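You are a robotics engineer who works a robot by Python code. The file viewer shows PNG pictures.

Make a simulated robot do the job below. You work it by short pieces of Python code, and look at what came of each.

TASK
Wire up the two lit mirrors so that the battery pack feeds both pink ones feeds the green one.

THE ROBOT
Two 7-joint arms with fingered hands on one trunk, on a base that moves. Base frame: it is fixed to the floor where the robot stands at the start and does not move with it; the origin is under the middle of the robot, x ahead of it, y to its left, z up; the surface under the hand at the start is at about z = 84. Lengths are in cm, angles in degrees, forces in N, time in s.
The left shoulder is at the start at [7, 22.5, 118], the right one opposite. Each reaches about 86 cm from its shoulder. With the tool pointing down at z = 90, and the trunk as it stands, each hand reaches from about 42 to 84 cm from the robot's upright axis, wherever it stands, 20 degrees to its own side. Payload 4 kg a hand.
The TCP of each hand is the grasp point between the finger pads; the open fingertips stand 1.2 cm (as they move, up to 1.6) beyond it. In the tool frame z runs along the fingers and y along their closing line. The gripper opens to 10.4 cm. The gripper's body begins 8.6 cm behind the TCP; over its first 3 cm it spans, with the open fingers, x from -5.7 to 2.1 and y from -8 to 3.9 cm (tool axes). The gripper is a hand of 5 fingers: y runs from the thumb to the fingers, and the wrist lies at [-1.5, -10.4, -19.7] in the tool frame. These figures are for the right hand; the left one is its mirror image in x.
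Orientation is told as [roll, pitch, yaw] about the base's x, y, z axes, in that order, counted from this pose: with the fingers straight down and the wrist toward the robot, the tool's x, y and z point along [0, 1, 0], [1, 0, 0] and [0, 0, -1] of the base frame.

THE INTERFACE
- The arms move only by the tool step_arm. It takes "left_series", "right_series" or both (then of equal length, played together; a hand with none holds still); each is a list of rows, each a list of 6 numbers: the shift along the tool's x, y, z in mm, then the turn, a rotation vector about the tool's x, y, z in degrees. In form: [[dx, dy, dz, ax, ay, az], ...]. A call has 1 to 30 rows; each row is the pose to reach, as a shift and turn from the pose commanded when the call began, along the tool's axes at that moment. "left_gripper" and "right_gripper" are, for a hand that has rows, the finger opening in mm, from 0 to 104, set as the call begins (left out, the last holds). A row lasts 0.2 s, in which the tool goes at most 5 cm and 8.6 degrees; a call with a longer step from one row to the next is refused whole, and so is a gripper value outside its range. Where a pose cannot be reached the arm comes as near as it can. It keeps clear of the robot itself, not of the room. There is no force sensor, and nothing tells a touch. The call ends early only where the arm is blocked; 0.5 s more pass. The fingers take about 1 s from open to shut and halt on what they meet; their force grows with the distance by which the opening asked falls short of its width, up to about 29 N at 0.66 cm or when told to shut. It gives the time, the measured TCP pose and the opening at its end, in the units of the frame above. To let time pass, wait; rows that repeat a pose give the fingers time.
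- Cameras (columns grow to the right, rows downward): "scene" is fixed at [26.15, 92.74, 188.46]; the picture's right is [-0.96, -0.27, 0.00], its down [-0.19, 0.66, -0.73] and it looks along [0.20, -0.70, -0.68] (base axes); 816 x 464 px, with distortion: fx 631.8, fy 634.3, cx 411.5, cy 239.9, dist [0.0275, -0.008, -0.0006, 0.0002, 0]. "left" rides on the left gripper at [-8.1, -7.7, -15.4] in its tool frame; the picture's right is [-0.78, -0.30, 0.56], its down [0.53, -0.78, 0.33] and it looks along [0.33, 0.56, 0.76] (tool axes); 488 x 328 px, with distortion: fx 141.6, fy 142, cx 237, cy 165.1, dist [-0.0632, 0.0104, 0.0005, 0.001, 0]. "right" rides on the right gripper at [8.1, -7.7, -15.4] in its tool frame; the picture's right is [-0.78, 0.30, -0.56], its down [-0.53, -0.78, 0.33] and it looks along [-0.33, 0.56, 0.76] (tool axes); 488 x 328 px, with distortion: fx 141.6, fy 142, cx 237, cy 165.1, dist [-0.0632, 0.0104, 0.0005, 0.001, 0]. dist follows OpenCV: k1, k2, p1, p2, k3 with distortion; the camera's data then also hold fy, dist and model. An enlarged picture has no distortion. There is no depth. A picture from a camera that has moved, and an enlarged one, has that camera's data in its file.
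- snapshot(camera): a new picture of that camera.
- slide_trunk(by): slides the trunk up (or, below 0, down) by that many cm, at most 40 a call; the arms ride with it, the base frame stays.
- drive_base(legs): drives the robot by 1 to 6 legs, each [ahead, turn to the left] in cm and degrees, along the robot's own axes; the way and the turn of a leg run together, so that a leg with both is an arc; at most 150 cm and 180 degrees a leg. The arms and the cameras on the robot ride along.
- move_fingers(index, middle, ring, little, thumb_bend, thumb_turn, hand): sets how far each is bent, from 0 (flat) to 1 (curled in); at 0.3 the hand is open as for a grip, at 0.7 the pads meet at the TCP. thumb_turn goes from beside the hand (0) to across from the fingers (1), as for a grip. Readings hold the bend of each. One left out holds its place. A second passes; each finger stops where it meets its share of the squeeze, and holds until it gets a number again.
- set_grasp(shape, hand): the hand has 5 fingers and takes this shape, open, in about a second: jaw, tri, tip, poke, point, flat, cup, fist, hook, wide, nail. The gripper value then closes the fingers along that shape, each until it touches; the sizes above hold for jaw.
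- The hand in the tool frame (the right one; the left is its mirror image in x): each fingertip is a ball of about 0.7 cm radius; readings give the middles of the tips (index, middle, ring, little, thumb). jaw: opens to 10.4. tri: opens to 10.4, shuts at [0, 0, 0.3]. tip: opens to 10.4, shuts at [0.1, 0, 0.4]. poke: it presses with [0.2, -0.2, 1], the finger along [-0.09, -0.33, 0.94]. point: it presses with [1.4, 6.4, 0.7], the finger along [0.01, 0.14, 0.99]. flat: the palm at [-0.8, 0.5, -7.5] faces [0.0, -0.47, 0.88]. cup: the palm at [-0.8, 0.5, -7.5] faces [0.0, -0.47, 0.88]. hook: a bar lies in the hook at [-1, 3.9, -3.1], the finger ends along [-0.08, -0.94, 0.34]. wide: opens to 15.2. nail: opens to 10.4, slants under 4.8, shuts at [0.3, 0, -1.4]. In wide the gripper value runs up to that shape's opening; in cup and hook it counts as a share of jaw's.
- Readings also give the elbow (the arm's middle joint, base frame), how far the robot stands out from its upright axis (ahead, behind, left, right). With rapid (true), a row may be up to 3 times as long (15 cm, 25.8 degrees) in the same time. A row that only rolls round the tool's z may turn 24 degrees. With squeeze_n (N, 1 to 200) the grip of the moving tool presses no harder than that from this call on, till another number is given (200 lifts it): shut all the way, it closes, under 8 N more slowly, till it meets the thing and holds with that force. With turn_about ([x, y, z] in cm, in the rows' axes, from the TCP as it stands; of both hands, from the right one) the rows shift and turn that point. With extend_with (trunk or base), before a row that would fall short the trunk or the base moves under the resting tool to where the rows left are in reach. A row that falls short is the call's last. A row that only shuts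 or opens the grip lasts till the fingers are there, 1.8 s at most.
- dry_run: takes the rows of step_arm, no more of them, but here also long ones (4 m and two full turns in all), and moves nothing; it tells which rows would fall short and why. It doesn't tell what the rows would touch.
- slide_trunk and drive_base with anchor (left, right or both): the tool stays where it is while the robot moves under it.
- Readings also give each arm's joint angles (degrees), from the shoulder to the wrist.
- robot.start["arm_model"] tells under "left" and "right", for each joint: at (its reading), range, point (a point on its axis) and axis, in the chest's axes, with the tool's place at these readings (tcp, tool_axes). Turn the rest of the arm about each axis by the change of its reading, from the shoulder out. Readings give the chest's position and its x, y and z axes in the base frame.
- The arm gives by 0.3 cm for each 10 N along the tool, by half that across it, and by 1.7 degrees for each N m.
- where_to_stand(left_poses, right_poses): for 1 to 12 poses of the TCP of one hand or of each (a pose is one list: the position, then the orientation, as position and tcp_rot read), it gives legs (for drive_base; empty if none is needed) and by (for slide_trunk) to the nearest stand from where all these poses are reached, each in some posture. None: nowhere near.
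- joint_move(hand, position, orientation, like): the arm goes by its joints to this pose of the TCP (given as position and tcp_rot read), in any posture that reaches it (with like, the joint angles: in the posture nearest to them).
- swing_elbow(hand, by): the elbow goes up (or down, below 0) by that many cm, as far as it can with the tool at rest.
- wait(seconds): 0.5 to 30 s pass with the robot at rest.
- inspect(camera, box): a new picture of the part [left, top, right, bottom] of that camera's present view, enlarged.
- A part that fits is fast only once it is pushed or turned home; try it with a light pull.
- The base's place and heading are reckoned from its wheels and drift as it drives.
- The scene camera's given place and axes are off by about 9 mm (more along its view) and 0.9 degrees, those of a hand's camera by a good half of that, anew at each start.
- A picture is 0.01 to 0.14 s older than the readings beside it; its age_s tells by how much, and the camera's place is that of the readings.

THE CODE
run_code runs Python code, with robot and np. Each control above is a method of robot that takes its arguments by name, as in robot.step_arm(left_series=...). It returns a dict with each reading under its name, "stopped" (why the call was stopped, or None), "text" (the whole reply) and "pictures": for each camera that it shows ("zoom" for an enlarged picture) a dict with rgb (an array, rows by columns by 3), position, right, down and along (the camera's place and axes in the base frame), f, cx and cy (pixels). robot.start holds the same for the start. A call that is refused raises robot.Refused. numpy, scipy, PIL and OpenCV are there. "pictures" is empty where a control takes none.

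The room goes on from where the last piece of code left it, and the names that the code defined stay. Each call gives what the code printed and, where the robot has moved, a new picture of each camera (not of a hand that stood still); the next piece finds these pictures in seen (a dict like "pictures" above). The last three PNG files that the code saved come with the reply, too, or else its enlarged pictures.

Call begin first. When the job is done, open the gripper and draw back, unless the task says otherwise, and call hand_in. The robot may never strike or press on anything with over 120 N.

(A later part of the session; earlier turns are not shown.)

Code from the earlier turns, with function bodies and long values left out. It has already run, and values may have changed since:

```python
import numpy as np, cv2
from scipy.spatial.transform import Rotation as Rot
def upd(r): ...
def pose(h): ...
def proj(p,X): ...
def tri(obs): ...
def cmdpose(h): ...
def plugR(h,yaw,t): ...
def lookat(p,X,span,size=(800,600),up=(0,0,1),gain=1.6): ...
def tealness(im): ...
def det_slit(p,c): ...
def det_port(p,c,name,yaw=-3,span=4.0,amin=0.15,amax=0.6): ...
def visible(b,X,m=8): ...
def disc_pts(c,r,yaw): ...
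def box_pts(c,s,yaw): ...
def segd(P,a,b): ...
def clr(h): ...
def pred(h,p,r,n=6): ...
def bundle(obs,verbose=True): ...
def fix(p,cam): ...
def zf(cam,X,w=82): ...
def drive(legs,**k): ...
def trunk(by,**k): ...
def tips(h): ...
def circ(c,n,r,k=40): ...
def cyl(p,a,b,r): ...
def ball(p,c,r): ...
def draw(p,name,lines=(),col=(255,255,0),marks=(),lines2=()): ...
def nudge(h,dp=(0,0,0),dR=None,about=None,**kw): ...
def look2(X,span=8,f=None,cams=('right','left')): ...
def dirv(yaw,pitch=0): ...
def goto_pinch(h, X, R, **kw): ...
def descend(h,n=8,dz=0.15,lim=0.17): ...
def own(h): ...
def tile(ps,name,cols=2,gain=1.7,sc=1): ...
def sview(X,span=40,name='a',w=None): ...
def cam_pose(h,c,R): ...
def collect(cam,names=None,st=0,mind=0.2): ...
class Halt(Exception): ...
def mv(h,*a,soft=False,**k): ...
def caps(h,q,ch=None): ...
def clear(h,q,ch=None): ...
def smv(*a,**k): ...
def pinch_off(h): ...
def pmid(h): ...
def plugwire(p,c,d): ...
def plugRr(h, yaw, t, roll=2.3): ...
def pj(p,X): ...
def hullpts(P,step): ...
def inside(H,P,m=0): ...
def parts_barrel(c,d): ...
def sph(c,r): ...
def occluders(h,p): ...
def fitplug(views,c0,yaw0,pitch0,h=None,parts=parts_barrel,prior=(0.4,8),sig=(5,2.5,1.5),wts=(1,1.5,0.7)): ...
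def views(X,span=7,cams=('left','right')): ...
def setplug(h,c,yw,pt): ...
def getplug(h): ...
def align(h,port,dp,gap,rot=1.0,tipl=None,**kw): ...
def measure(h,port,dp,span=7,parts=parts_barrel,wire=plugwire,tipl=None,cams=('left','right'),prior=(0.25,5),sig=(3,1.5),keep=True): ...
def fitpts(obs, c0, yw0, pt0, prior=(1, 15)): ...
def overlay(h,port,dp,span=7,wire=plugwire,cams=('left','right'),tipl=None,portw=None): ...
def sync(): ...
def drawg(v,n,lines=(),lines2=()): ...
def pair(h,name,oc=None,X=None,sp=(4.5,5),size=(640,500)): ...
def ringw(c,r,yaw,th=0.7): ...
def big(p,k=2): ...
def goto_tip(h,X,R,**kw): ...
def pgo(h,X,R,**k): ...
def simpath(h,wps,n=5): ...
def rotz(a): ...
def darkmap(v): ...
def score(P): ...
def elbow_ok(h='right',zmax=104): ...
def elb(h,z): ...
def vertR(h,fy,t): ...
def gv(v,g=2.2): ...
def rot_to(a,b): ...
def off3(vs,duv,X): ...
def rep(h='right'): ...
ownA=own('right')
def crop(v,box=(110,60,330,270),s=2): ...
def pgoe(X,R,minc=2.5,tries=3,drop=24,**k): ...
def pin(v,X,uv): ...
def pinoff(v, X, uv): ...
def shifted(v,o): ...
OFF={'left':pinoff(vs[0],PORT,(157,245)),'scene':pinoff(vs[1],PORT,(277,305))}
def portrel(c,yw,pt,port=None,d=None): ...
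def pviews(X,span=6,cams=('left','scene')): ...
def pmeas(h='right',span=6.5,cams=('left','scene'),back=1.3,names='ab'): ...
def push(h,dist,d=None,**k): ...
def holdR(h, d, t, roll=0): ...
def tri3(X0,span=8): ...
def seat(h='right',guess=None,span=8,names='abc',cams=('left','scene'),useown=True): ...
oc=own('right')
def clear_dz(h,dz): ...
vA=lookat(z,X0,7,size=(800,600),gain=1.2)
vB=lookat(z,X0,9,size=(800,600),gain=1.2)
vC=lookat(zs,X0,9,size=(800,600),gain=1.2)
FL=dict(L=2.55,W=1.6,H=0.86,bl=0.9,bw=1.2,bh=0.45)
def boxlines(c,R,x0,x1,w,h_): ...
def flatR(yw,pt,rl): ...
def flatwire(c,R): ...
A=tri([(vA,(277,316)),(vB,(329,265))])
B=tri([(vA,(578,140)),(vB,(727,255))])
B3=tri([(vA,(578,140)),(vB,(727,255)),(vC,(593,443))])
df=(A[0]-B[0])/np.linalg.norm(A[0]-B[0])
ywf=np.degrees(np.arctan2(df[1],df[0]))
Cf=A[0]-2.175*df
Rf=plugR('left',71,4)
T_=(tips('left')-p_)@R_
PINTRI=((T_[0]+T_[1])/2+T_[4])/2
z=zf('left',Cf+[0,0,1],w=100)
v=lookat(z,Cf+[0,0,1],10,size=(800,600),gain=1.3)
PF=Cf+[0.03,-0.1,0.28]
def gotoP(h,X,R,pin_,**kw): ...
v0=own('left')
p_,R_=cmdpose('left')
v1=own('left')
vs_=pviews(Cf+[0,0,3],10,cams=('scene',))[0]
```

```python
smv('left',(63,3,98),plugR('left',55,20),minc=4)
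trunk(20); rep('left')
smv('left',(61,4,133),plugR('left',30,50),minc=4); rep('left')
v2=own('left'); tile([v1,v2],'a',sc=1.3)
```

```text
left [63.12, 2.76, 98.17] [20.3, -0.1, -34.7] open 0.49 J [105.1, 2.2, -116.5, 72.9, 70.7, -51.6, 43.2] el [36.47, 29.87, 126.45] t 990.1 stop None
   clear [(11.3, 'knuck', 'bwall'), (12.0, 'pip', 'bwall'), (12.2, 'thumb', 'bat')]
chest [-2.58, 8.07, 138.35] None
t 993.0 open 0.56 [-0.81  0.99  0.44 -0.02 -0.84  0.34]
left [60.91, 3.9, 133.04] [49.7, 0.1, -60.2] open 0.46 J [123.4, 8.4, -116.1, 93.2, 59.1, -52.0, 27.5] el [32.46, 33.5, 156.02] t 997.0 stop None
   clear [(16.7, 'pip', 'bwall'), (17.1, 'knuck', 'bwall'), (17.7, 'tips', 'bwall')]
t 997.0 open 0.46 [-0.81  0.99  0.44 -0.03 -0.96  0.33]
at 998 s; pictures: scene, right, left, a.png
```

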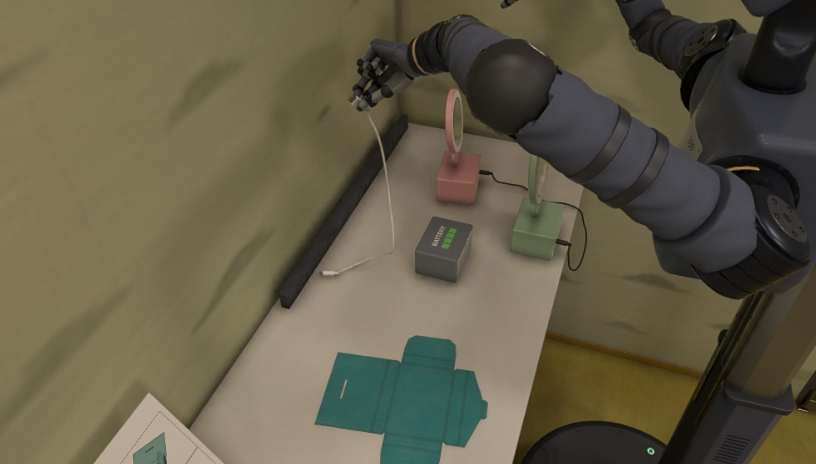

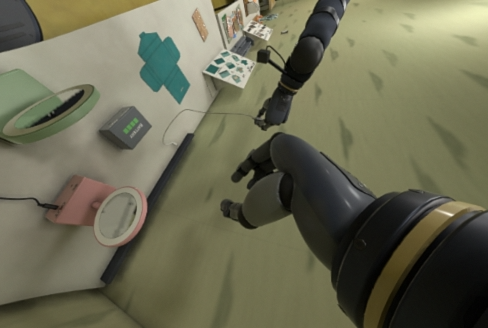

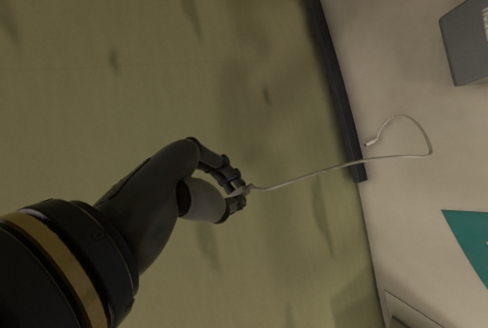

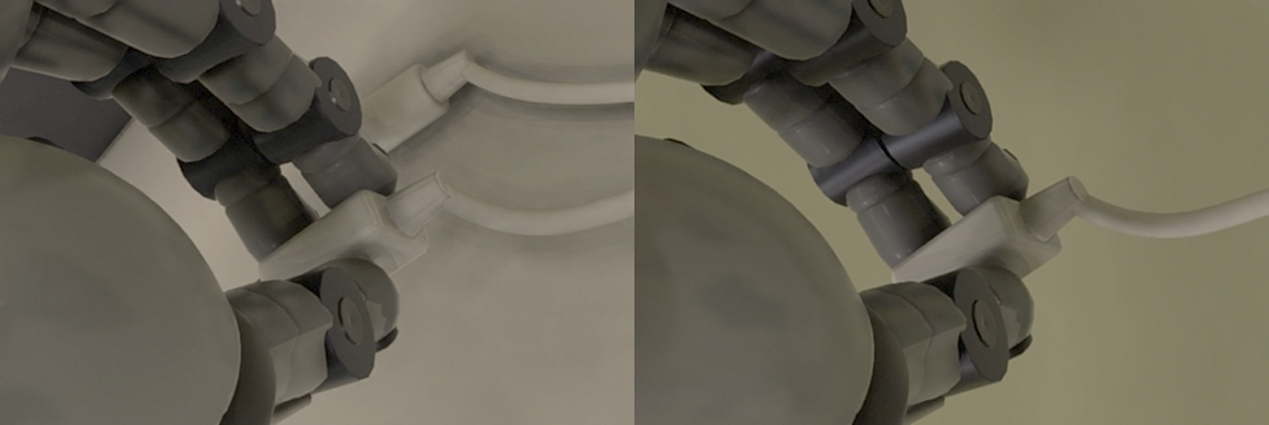

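```python
Rl2=plugR('left',20,60)
smv('left',(59,6,146),Rl2,minc=4,step=1.5)
smv('left',(54,8,153),Rl2,minc=4,step=1.0); rep('left')
upd(robot.wait(seconds=3))
```

```text
left [59.15, 5.97, 146.24] [59.8, -0.2, -70.4] open 0.45 J [135.6, 17.0, -112.0, 97.2, 66.8, -46.9, 9.2] el [27.52, 38.69, 160.82] t 1001.6 stop None
   clear [(20.2, 'pip', 'bwall'), (20.3, 'tips', 'bwall'), (21.1, 'knuck', 'bwall')]
left [54.23, 7.95, 153.09] [59.8, -0.2, -70.4] open 0.59 J [144.7, 21.7, -108.3, 100.2, 79.3, -51.0, 1.4] el [23.33, 40.97, 163.87] t 1005.1 stop None
   clear [(25.4, 'pip', 'bwall'), (25.5, 'tips', 'bwall'), (26.2, 'knuck', 'bwall')]
t 1005.1 open 0.59 [-0.75  1.08  0.23  0.06 -1.01  0.31]
at 1008 s; pictures: scene, left
```

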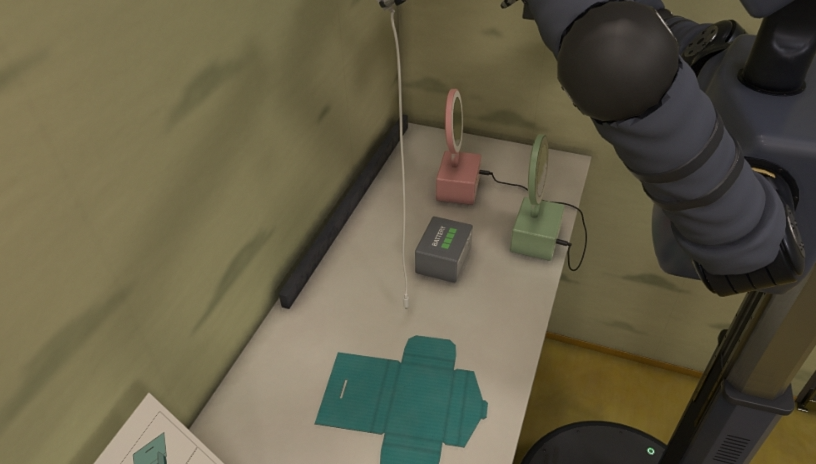

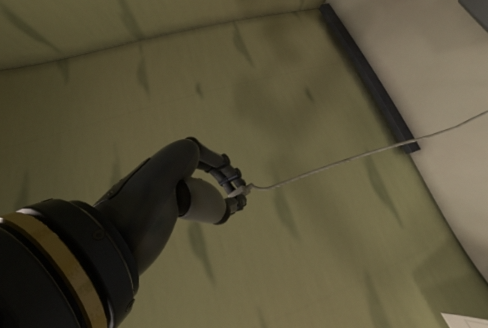

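```python
smv('left',(50,14,161),Rl2,minc=4,step=0.8); rep('left')
PG=np.array([49,13.3,95.5]); Rv=vertR('right',55,44)
simpath('right',[((40,-12,128),plugR('right',-8,40)),((36,0,112),Rv),(PG-10*dirv(55)+[0,0,3],Rv),(PG,Rv)],n=10)
```

```text
left [50.05, 14.29, 161.13] [59.7, -0.2, -70.4] open 0.59 J [151.1, 31.0, -102.6, 98.6, 92.8, -58.1, -14.0] el [18.99, 46.06, 164.23] t 1011.9 stop None
   clear [(30.2, 'pip', 'bwall'), (30.3, 'tips', 'bwall'), (31.0, 'upper', 'right upper')]
t 1011.9 open 0.59 [-0.75  1.08  0.23  0.06 -1.01  0.31]
(40, -12, 128) worst 10.1 ('upper', 'rwall') q [ 34.  53.  -6. 142.  75. -85. -36.] err 0.0 elbow [ 16.8 -40.5 122.7]
(36, 0, 112) worst 8.0 ('knuck', 'gring') q [  64.   44. -108.  144.   -6.  -92.  157.] err 4.5 elbow [ 26.  -36.1 126.9]
[43.26  5.11 98.5 ] worst 1.1 ('fore', 'gring') q [  57.   33. -111.  117.  -13.  -78.  163.] err 0.76 elbow [ 27.6 -30.7 122.1]
[49.  13.3 95.5] worst 0.0 ('upper', 'gring') q [  56.   17. -107.   96.   -7.  -73.  162.] err 0.0 elbow [ 30.3 -22.2 120. ]
at 1012 s; pictures: scene, left
```

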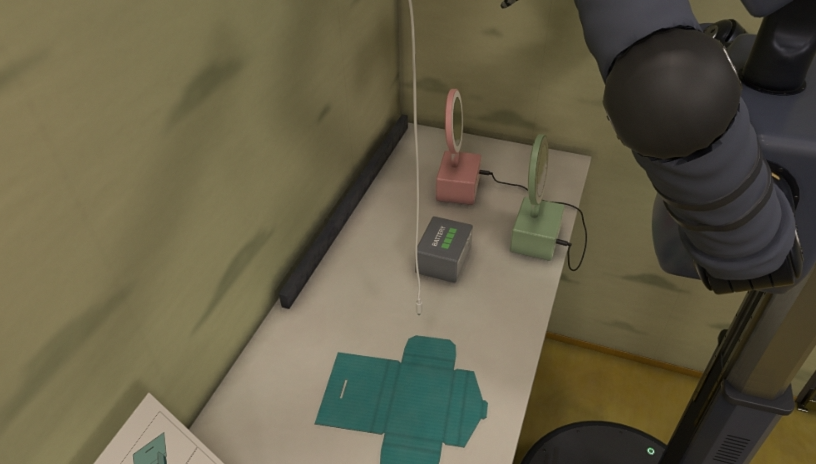

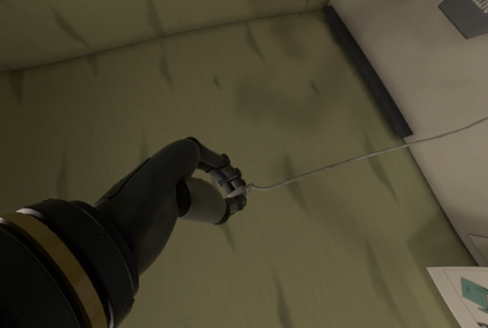

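```python
drive([[-19,0]],anchor='left')
smv('left',(42,14,165),Rl2,minc=4,step=0.8); rep('left')
PG=np.array([41,13.3,99.5]); Rv=vertR('right',55,44)
simpath('right',[((27,-8,126),plugR('right',-8,40)),((27,-1,112),Rv),(PG-10*dirv(55)+[0,0,3],Rv),(PG,Rv)],n=10)
```

```text
base [-21.29, 8.11, -0.1] None [-21.1, 8.3, 138.59]
left [50.61, 14.27, 161.13] [59.7, -0.2, -70.3] open 0.59 J [131.8, 15.2, -101.6, 56.9, 97.0, -50.4, -42.5] el [10.47, 37.43, 159.89] t 1017.5 stop None
right [23.53, -29.49, 139.14] [-39.7, 0.2, 81.8] open 2.61 J [36.9, 66.0, 15.2, 113.4, 100.8, -95.5, -61.2] el [-4.75, -44.71, 129.44] t 1017.5 stop None
left [41.94, 13.99, 164.86] [59.8, -0.2, -70.0] open 0.59 J [141.5, 20.8, -100.8, 71.5, 96.2, -56.6, -32.1] el [5.95, 40.58, 163.18] t 1021.5 stop None
   clear [(31.0, 'upper', 'right upper'), (38.0, 'pip', 'bwall'), (38.1, 'tips', 'bwall')]
t 1021.5 open 0.59 [-0.75  1.08  0.23  0.06 -1.01  0.31]
(27, -8, 126) worst 9.0 ('upper', 'rwall') q [ 40.  44. -20. 135.  63. -84. -37.] err 0.0 elbow [  2.9 -36.5 121.2]
(27, -1, 112) worst 8.4 ('knuck', 'gring') q [ -5. -11. -10. 135.  -6. -75.  52.] err 0.0 elbow [-15.2  -7.7 106.2]
[ 35.26   5.11 102.5 ] worst 7.5 ('knuck', 'gring') q [  1. -15. -11. 106. -13. -53.  57.] err 0.0 elbow [-11.7  -5.4 106.8]
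[41.  13.3 99.5] worst 10.8 ('knuck', 'gring') q [ 11. -23. -11.  83. -25. -43.  66.] err 0.0 elbow [ -6.4  -1.  109.3]
at 1022 s; pictures: scene, right, left
```

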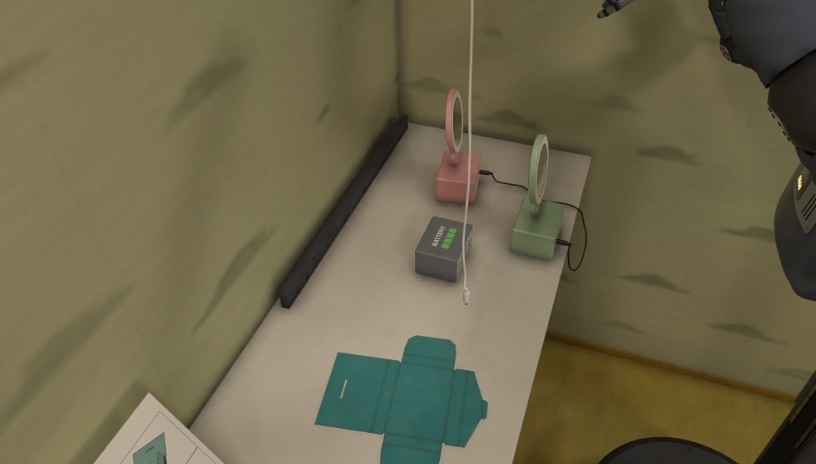

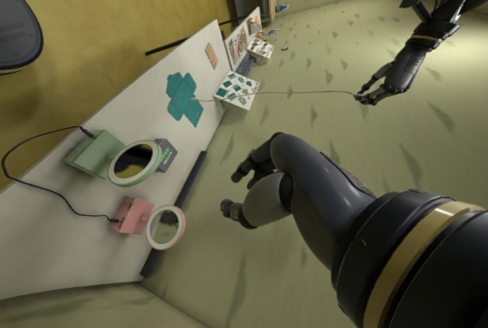

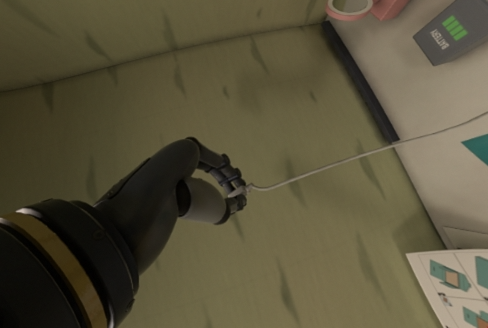

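```python
FY=68; TT=44; Rv=vertR('right',FY,TT)
pgo('right',(29,-8,126),plugR('right',-8,40),minc=4)
pgo('right',(32,0,114),Rv,minc=4)
pgo('right',PG-9*dirv(FY)+[0,0,3],Rv,minc=4)
ws=pviews(PG,12,cams=('scene','right'))
for v,n in zip(ws,'ab'): drawg(v,n)
```

```text
right [29.11, -7.73, 126.44] [-40.1, 0.1, 81.8] open 2.61 J [43.7, 43.5, -23.7, 130.1, 62.8, -82.2, -37.9] el [4.1, -36.47, 122.24] t 1027.9 stop None
   clear [(17.3, 'tips', 'gring'), (17.4, 'upper', 'rwall'), (18.2, 'thumb', 'gring')]
right [32.27, -0.38, 114.25] [46.2, 0.0, -22.2] open 2.6 J [12.7, 12.7, -15.3, 124.6, 16.3, -75.7, 64.0] el [-5.55, -20.76, 107.24] t 1038.3 stop None
   clear [(8.0, 'knuck', 'gring'), (9.7, 'pip', 'gring'), (10.5, 'wrist', 'gring')]
right [37.98, 4.65, 102.95] [46.0, 0.1, -22.0] open 2.63 J [15.3, 11.4, -26.8, 100.1, 9.5, -52.5, 69.3] el [-3.78, -19.56, 107.74] t 1040.9 stop None
   clear [(8.6, 'wrist', 'gring'), (9.8, 'fore', 'gring'), (10.8, 'knuck', 'gring')]
at 1041 s; pictures: scene, right, a.png, b.png
```

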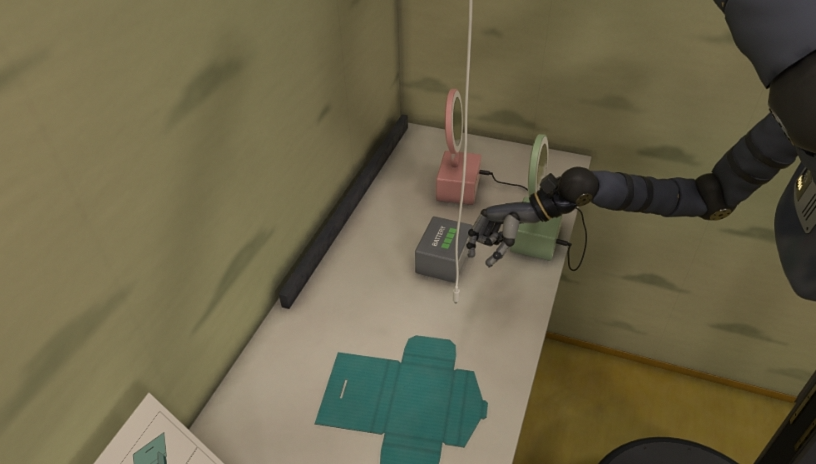

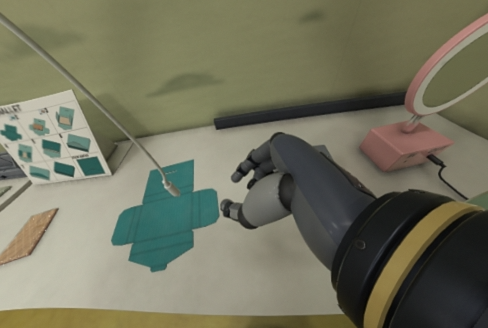

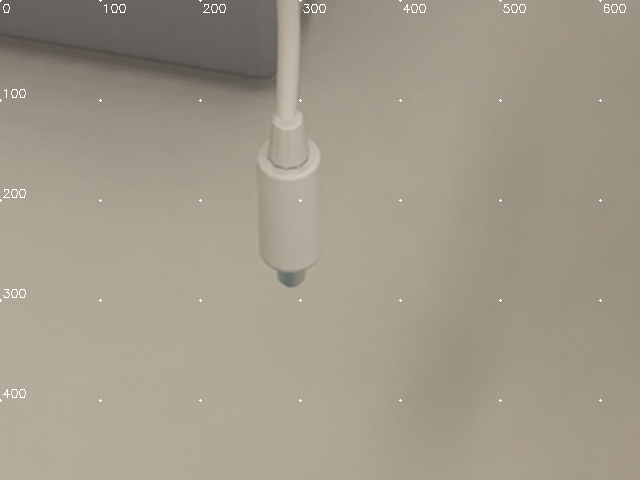

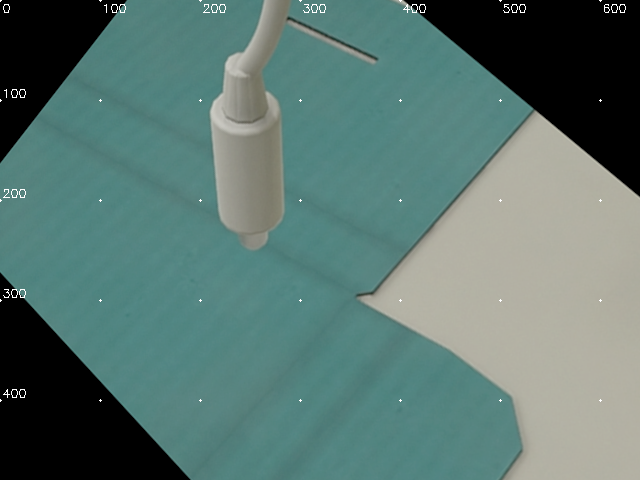

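```python
upd(robot.wait(seconds=10))
ws=pviews(PG+[0.5,0.5,0.7],9,cams=('scene','right'))
upd(robot.wait(seconds=0.7))
ws2=pviews(PG+[0.5,0.5,0.7],9,cams=('scene','right'))
A=tri([(w_,uv) for w_,uv in zip(pviews(PG,12,cams=('scene','right')),[(289,210),(249,165)])]); print(A)
for w_ in (ws,ws2):
    r_=fitplug(w_,A[0],-30,-86,prior=(0.4,8)); print(r_,dirv(r_[1],r_[2]))
for v,n in zip(ws2,'ab'): draw(v,n,lines=plugwire(v,r_[0],dirv(r_[1],r_[2])))
tile(ws+ws2,'c',gain=1.0)
```

```text
(array([ 40.97,  14.46, 101.18]), [0.51, 0.51])
(array([ 41.01,  14.46, 101.14]), np.float64(-28.825523922679352), np.float64(-75.05577076771758), np.float64(46.32099631358099)) [ 0.23 -0.12 -0.97]
(array([ 41.  ,  14.44, 101.12]), np.float64(-27.40075125797724), np.float64(-74.74121788647841), np.float64(46.519635453810814)) [ 0.23 -0.12 -0.96]
at 1052 s; pictures: scene, a.png, b.png, c.png
```

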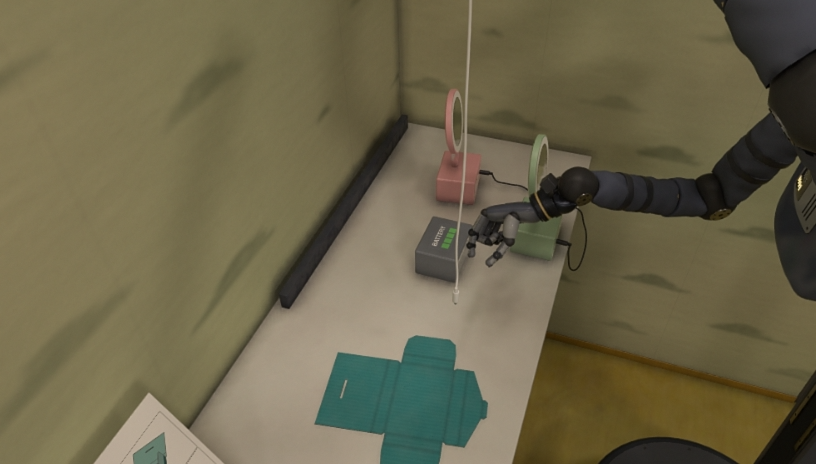

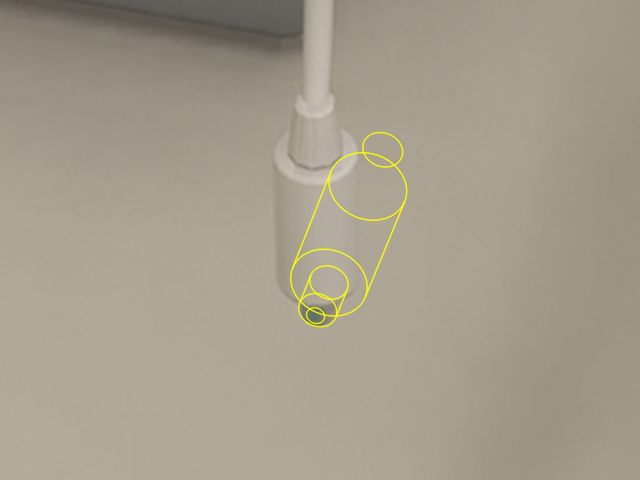

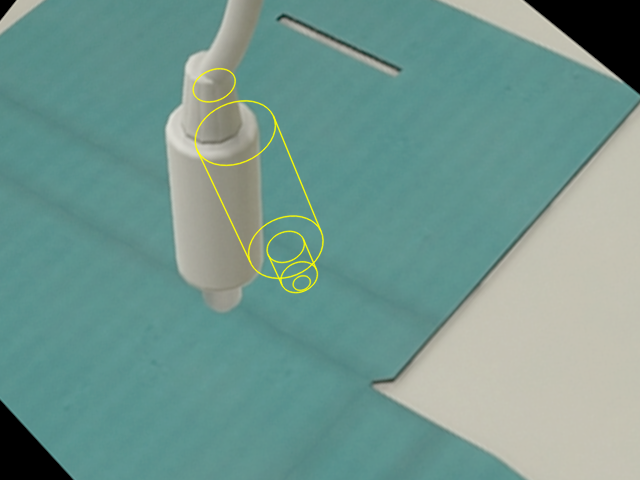

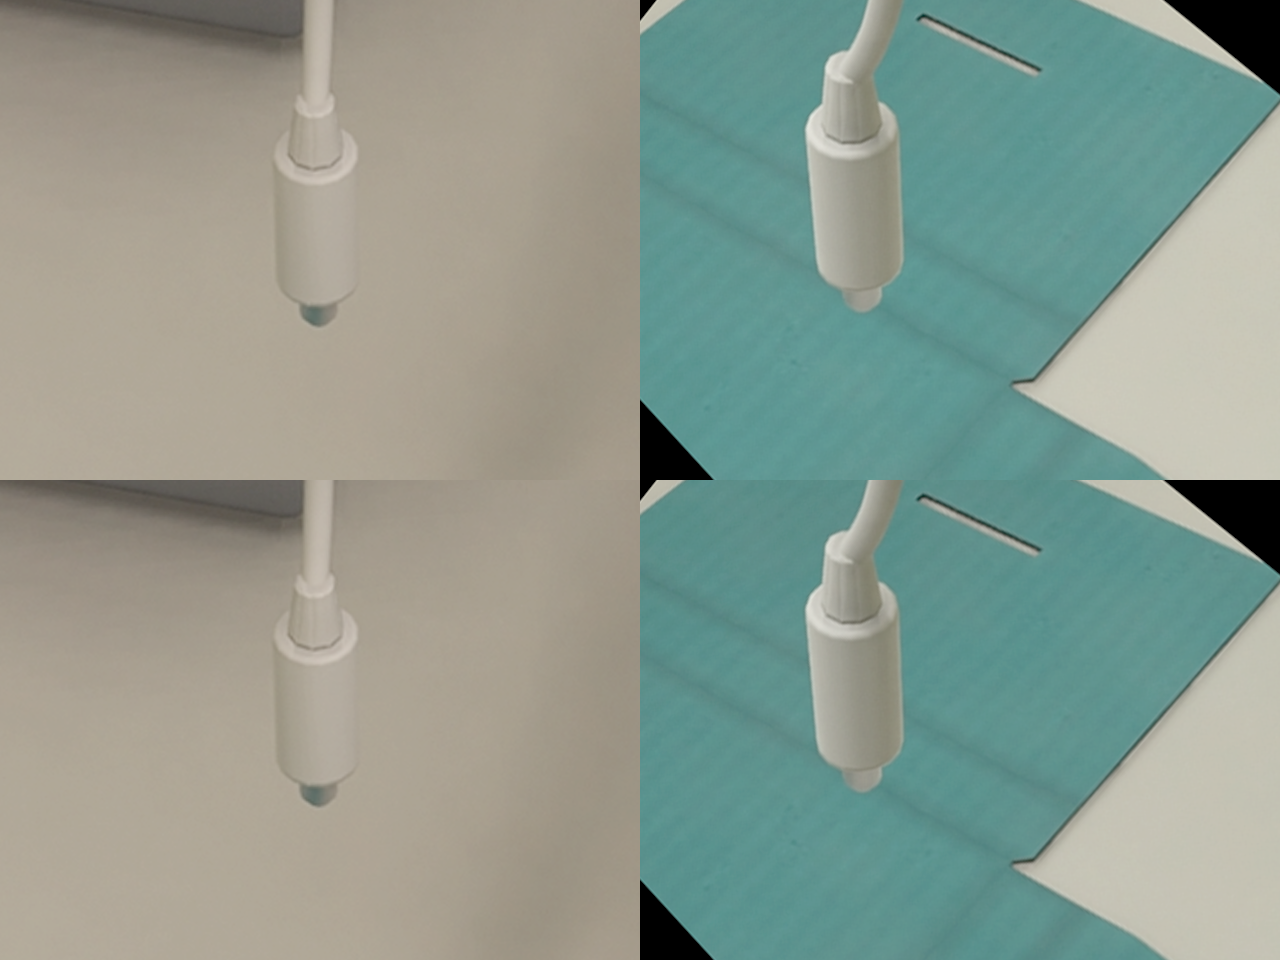

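```python
OFFP=dict(OFF)
Xm=(pmid('right')+np.array([41.3,14.5,101]))/2
v=pviews(Xm,16,cams=('scene',))[0]
drawg(v,'a'); draw(v,'b',marks=[tips('right')[0],tips('right')[4]])
print(proj(v,[tips('right')[0],tips('right')[4]]))
```

```text
[[337.09  62.58]
 [477.25 112.41]]
at 1052 s; pictures: a.png, b.png
```

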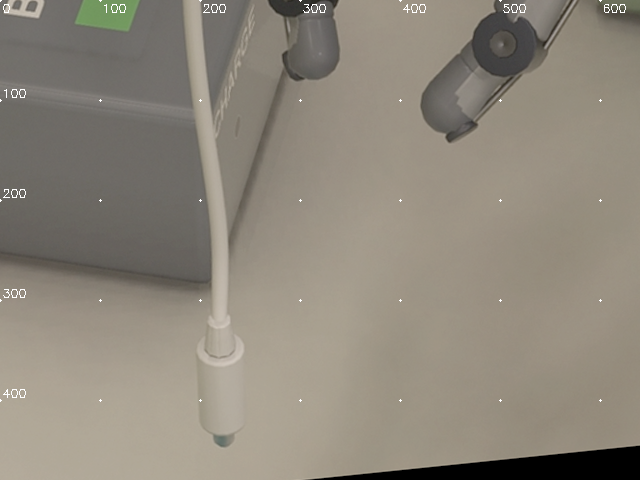

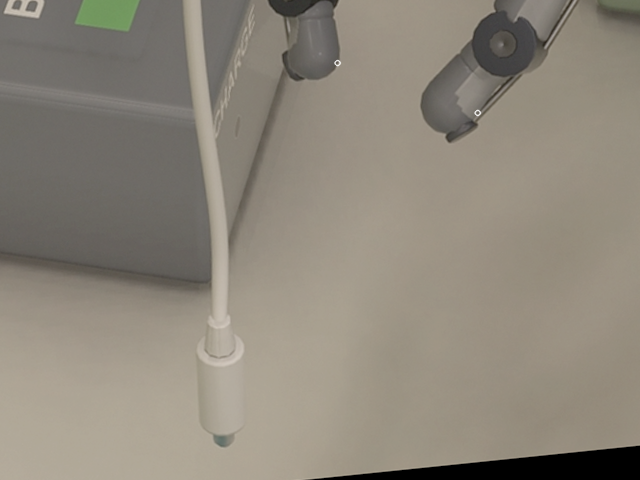

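```python
OFF['scene']=OFF['scene']+pinoff(v,pmid('right'),((314+448)/2,(55+106)/2))
ws=pviews(PG+[0.5,0.5,0.7],9,cams=('scene','right'))
wo=ws2
A=tri([(shifted(wo[0],OFF['scene']-OFFP['scene']),(315,103)),(wo[1],(205,65))]); B=tri([(shifted(wo[0],OFF['scene']-OFFP['scene']),(319,317)),(wo[1],(222,301))]); print(A,B,np.linalg.norm(A[0]-B[0]))
dd=(B[0]-A[0])/np.linalg.norm(B[0]-A[0]); Cd=B[0]-2.175*dd; print(Cd,dd)
for v_,n in zip(ws,'ab'): draw(v_,n,lines=plugwire(v_,Cd,dd))
```

```text
(array([ 40.54,  14.71, 103.69]), [0.17, 0.17]) (array([40.51, 14.65, 99.23]), [0.15, 0.15]) 4.4623713895692285
[ 40.53  14.68 101.4 ] [-0.01 -0.01 -1.  ]
at 1052 s; pictures: a.png, b.png
```

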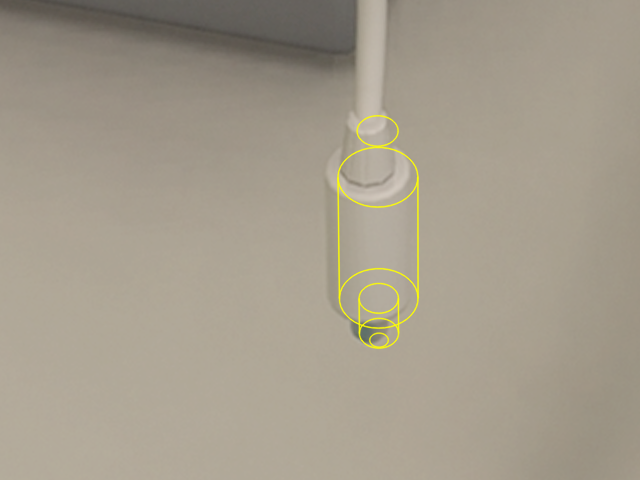

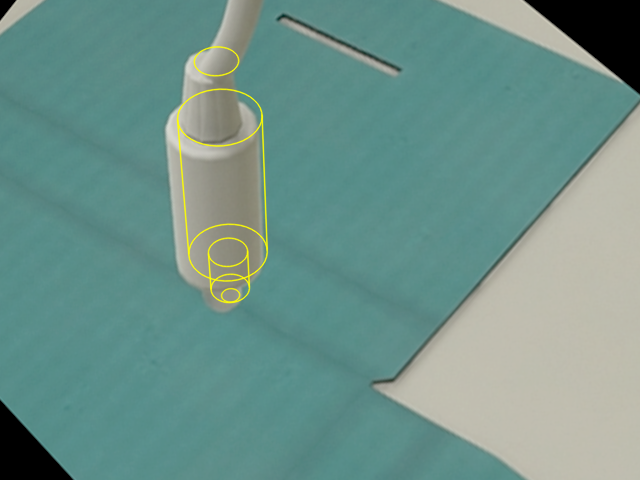

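```python
Cd=np.array([40.5,14.75,101.3]); dd=np.array([0,0,-1.])
Rd=vertR('right',FY,TT); nn=dirv(FY); PPd=Cd-0.6*dd
pgo('right',PPd-5*nn,Rd,minc=3)
goto_pinch('right',PPd-2.2*nn,Rd,step=1.0)
ws=pviews(PPd-nn,9,cams=('scene','right'))
for v_,n in zip(ws,'ab'): draw(v_,n,lines=plugwire(v_,Cd,dd),marks=[pmid('right'),tips('right')[0],tips('right')[4]])
```

```text
right [38.71, 9.87, 102.24] [46.0, 0.1, -22.1] open 2.63 J [22.0, 10.9, -38.4, 94.1, 3.1, -51.1, 82.7] el [-0.63, -19.32, 108.76] t 1053.2 stop None
   clear [(12.3, 'knuck', 'bat'), (12.4, 'fore', 'gring'), (12.5, 'pip', 'bat')]
right [39.74, 12.29, 102.07] [46.0, 0.1, -22.1] open 2.63 J [25.5, 9.1, -42.2, 89.9, 1.3, -50.7, 86.8] el [1.24, -18.03, 109.29] t 1054.8 stop None
at 1055 s; pictures: scene, right, a.png, b.png
```

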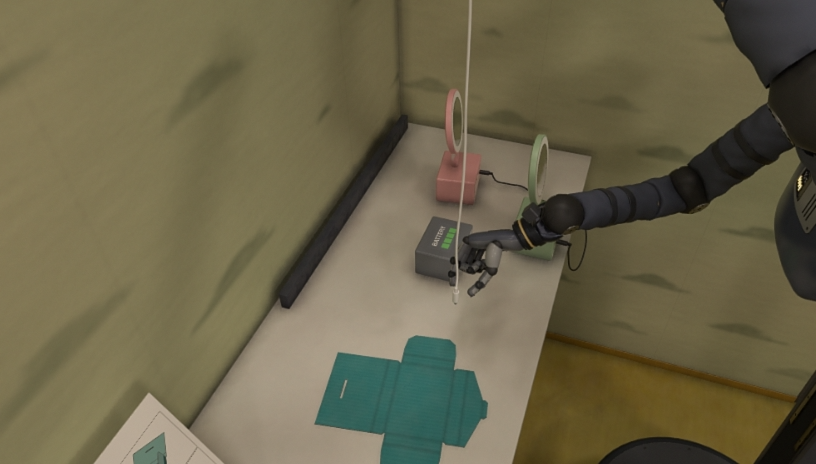

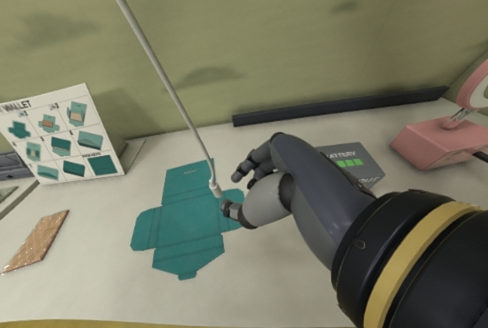

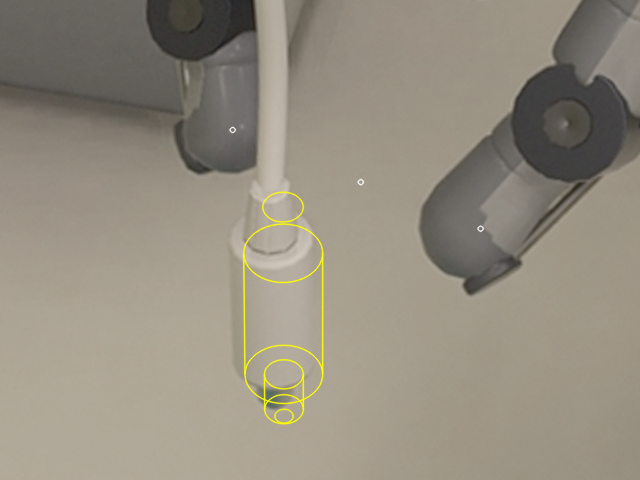

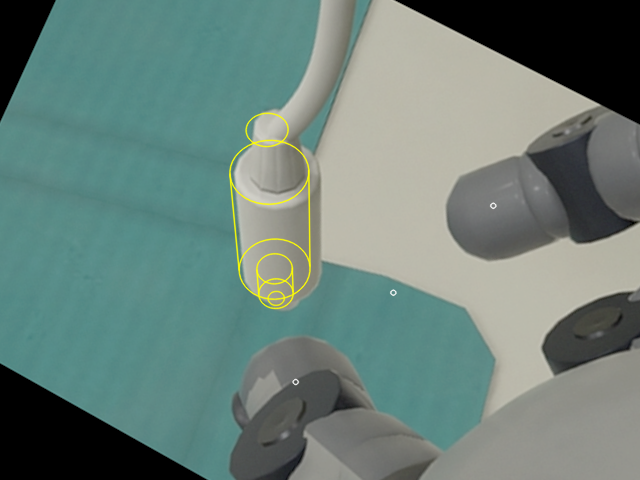

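```python
o,res=off3(ws,[(-4.5,-9.5),(8,3)],PPd); print(o,res)
Cd=Cd+o; PPd=Cd-0.6*dd
goto_pinch('right',PPd+0.05*nn,Rd,step=0.6)
print(pmid('right')-PPd)
ws=pviews(PPd,7,cams=('scene','right'))
for v_,n in zip(ws,'ab'): draw(v_,n,lines=plugwire(v_,Cd,dd),marks=[pmid('right'),tips('right')[0],tips('right')[4]])
```

```text
[ 0.05 -0.14 -0.  ] [ 0.04  0.03  0.03 -0.04]
right [40.49, 14.47, 102.09] [46.1, 0.1, -21.9] open 2.63 J [27.6, 6.1, -43.7, 86.1, -0.4, -50.4, 88.3] el [2.18, -16.48, 110.14] t 1056.0 stop None
[-0.05  0.15 -0.03]
at 1056 s; pictures: scene, right, a.png, b.png
```

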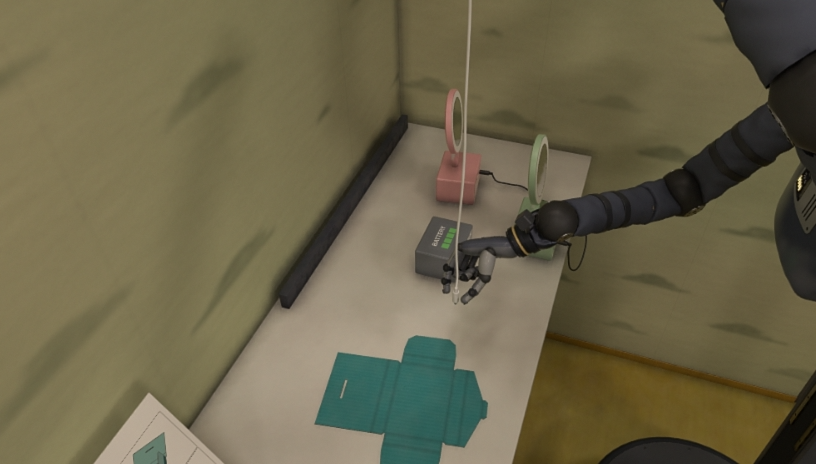

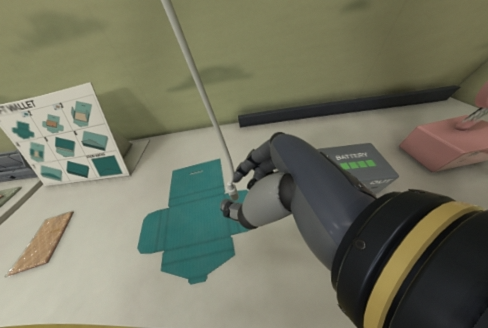

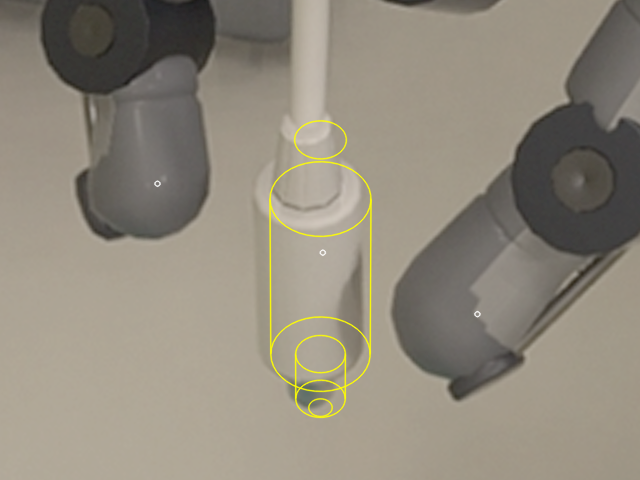

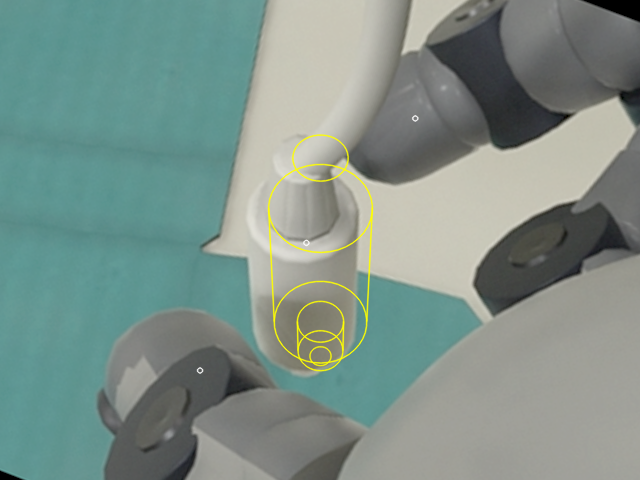

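```python
o,res=off3(ws,[(5.5,-14),(12.5,-2)],PPd); print(o,res,'n',o@nn,'y',o@Rd[:,1],'along',o@dd)
corr=o-(o@dd)*dd*0.3+0.1*nn; print(corr)
nudge('right',corr,quiet=True)
p_,R_=cmdpose('right'); mv('right',p_,R_,grip=0,squeeze_n=6,hold=8,quiet=True); rep()
ws=pviews(PPd,7,cams=('scene','right'))
for v_,n in zip(ws,'ab'): draw(v_,n,marks=[pmid('right'),tips('right')[0],tips('right')[4]])
wA=own('right'); tile([crop(o_) for o_ in (ownA,oc,wA)],'c',cols=3)
```

```text
[-0.02 -0.14  0.1 ] [-0.01 -0.01 -0.01  0.02] n -0.13461012779827963 y 0.029797072451172982 along -0.10305511135608328
[ 0.01 -0.04  0.07]
t 1059.1 open 0.96 [ 0.17  1.05  0.34  0.05 -1.23  0.28]
at 1059 s; pictures: scene, right, a.png, b.png, c.png
```

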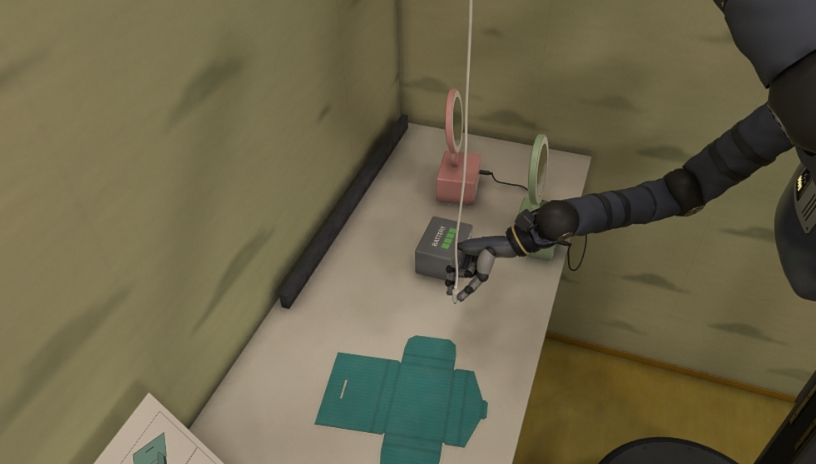

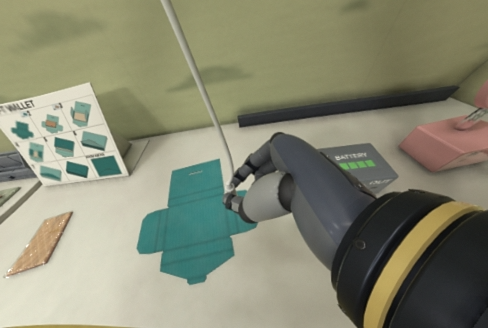

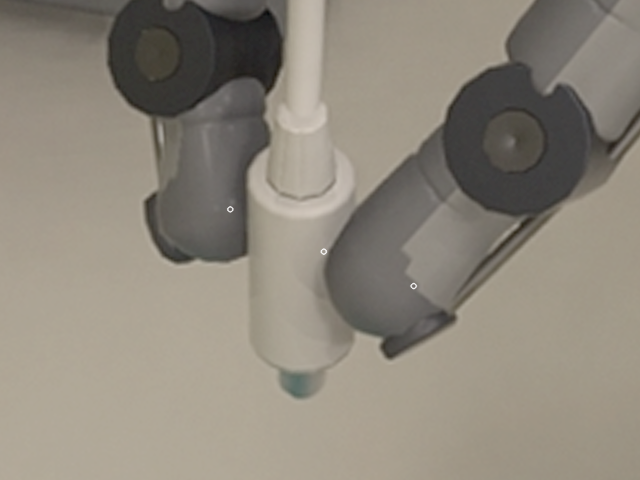

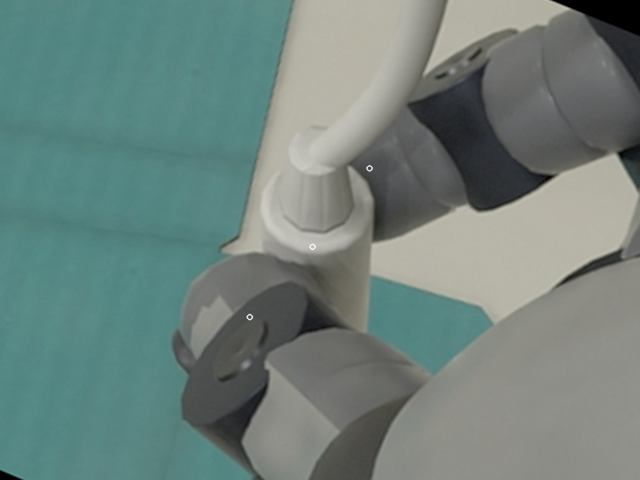

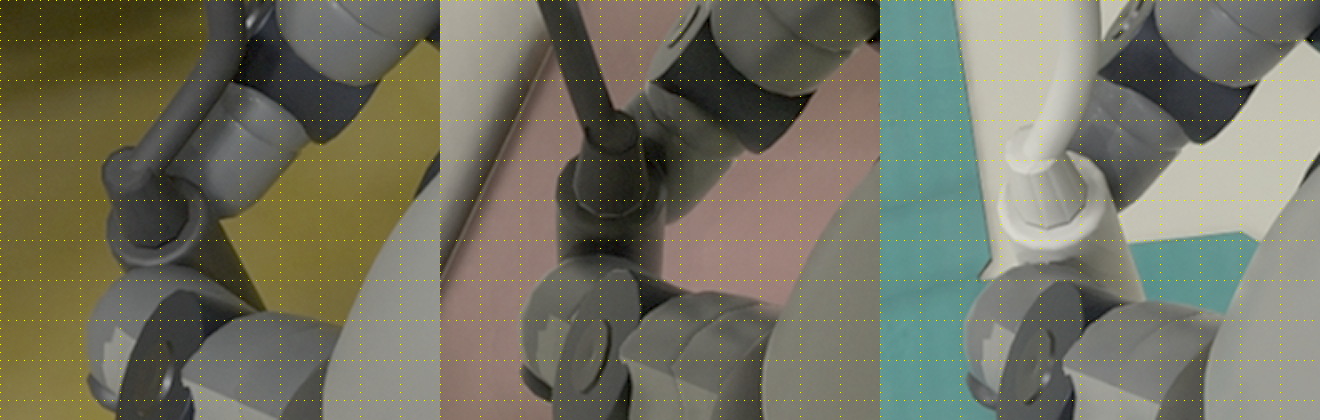

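```python
p_,R_=cmdpose('right'); mv('right',p_,R_,grip=0,squeeze_n=8,hold=2,quiet=True); rep()
wB=own('right')
smv('left',(46,24,150),Rl2,minc=6)
smv('left',(48,34,132),plugR('left',10,45),minc=6); rep('left'); rep()
wC=own('right'); tile([crop(o_) for o_ in (wA,wB,wC)],'c',cols=3)
```

```text
t 1059.8 open 0.8 [ 0.17  1.05  0.34  0.05 -1.23  0.28]
left [45.93, 24.16, 149.76] [59.9, -0.1, -70.1] open 0.36 J [132.7, 40.4, -110.3, 93.4, 80.8, -41.4, -25.1] el [5.89, 50.96, 155.97] t 1064.0 stop None
   clear [(29.4, 'cam', 'right cam'), (30.7, 'knuck', 'right cam'), (31.0, 'upper', 'right upper')]
left [48.35, 34.0, 131.75] [45.2, 0.1, -80.0] open 0.36 J [109.7, 53.4, -105.1, 84.8, 110.5, -36.8, -70.0] el [6.08, 56.13, 145.01] t 1068.5 stop None
   clear [(23.1, 'knuck', 'right cam'), (24.2, 'pip', 'right cam'), (25.8, 'tips', 'right cam')]
t 1068.5 open 0.36 [-0.93  0.99  0.4   0.02 -0.92  0.31]
t 1068.5 open 0.8 [ 0.17  1.05  0.34  0.05 -1.23  0.28]
at 1069 s; pictures: scene, left, c.png
```

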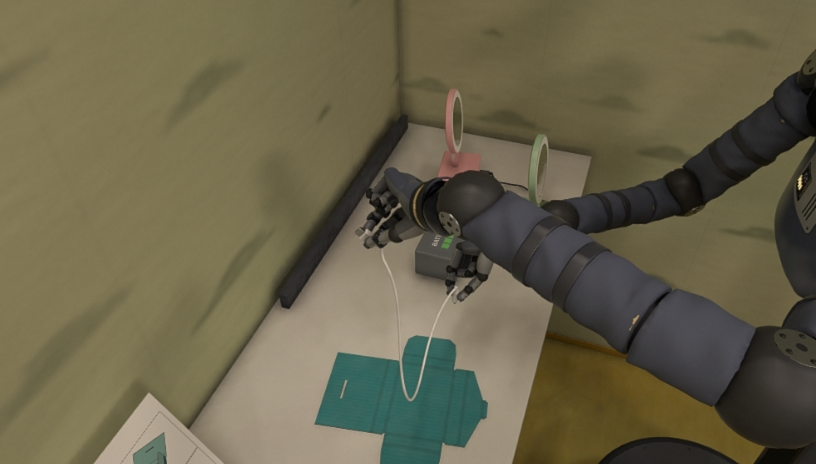

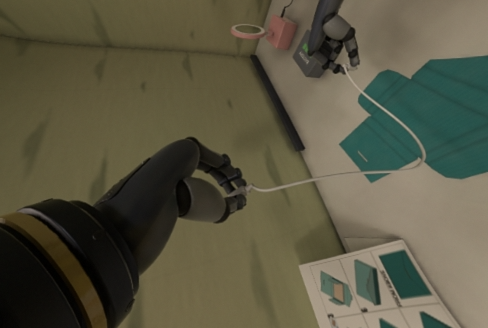

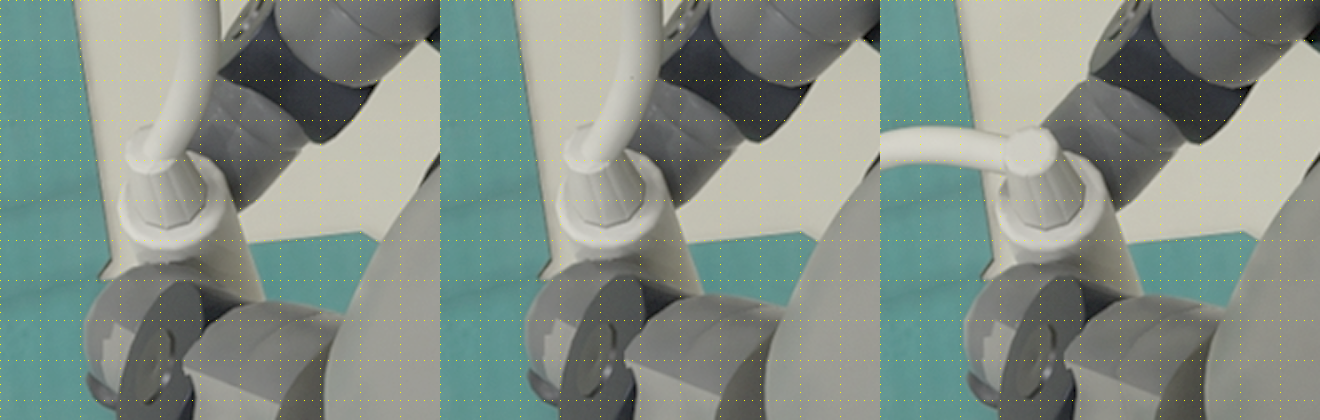

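```python
smv('left',(48,34,124),plugR('left',10,45),minc=6)
pgo('right',(41,6,114),Rd,minc=4)
pgo('right',(42,0,119),plugR('right',-5,TT),minc=4); rep()
wD=own('right'); tile([crop(o_) for o_ in (wC,wD)],'c',cols=2)
```

```text
left [48.31, 34.0, 123.86] [45.0, 0.2, -80.0] open 0.42 J [101.9, 54.5, -107.1, 87.5, 106.2, -27.8, -69.9] el [6.54, 56.38, 142.43] t 1071.8 stop None
   clear [(19.1, 'knuck', 'right cam'), (20.9, 'pip', 'right cam'), (22.0, 'wrist', 'right cam')]
right [41.22, 5.59, 114.44] [46.0, 0.0, -22.2] open 0.8 J [35.5, 19.4, -37.7, 103.9, 17.9, -66.0, 83.7] el [5.25, -24.29, 113.97] t 1075.5 stop None
   clear [(12.3, 'fore', 'gring'), (14.8, 'wrist', 'gring'), (15.8, 'knuck', 'gring')]
right [41.78, 0.07, 119.16] [-43.7, 0.1, 84.7] open 0.8 J [72.8, 41.4, -75.0, 102.9, 58.5, -44.3, -33.7] el [10.71, -34.5, 131.4] t 1085.2 stop None
   clear [(17.0, 'fore', 'gring'), (17.3, 'cam', 'gring'), (18.0, 'thumb', 'gring')]
t 1085.2 open 0.8 [ 0.17  1.05  0.34  0.05 -1.23  0.28]
at 1085 s; pictures: scene, right, left, c.png
```

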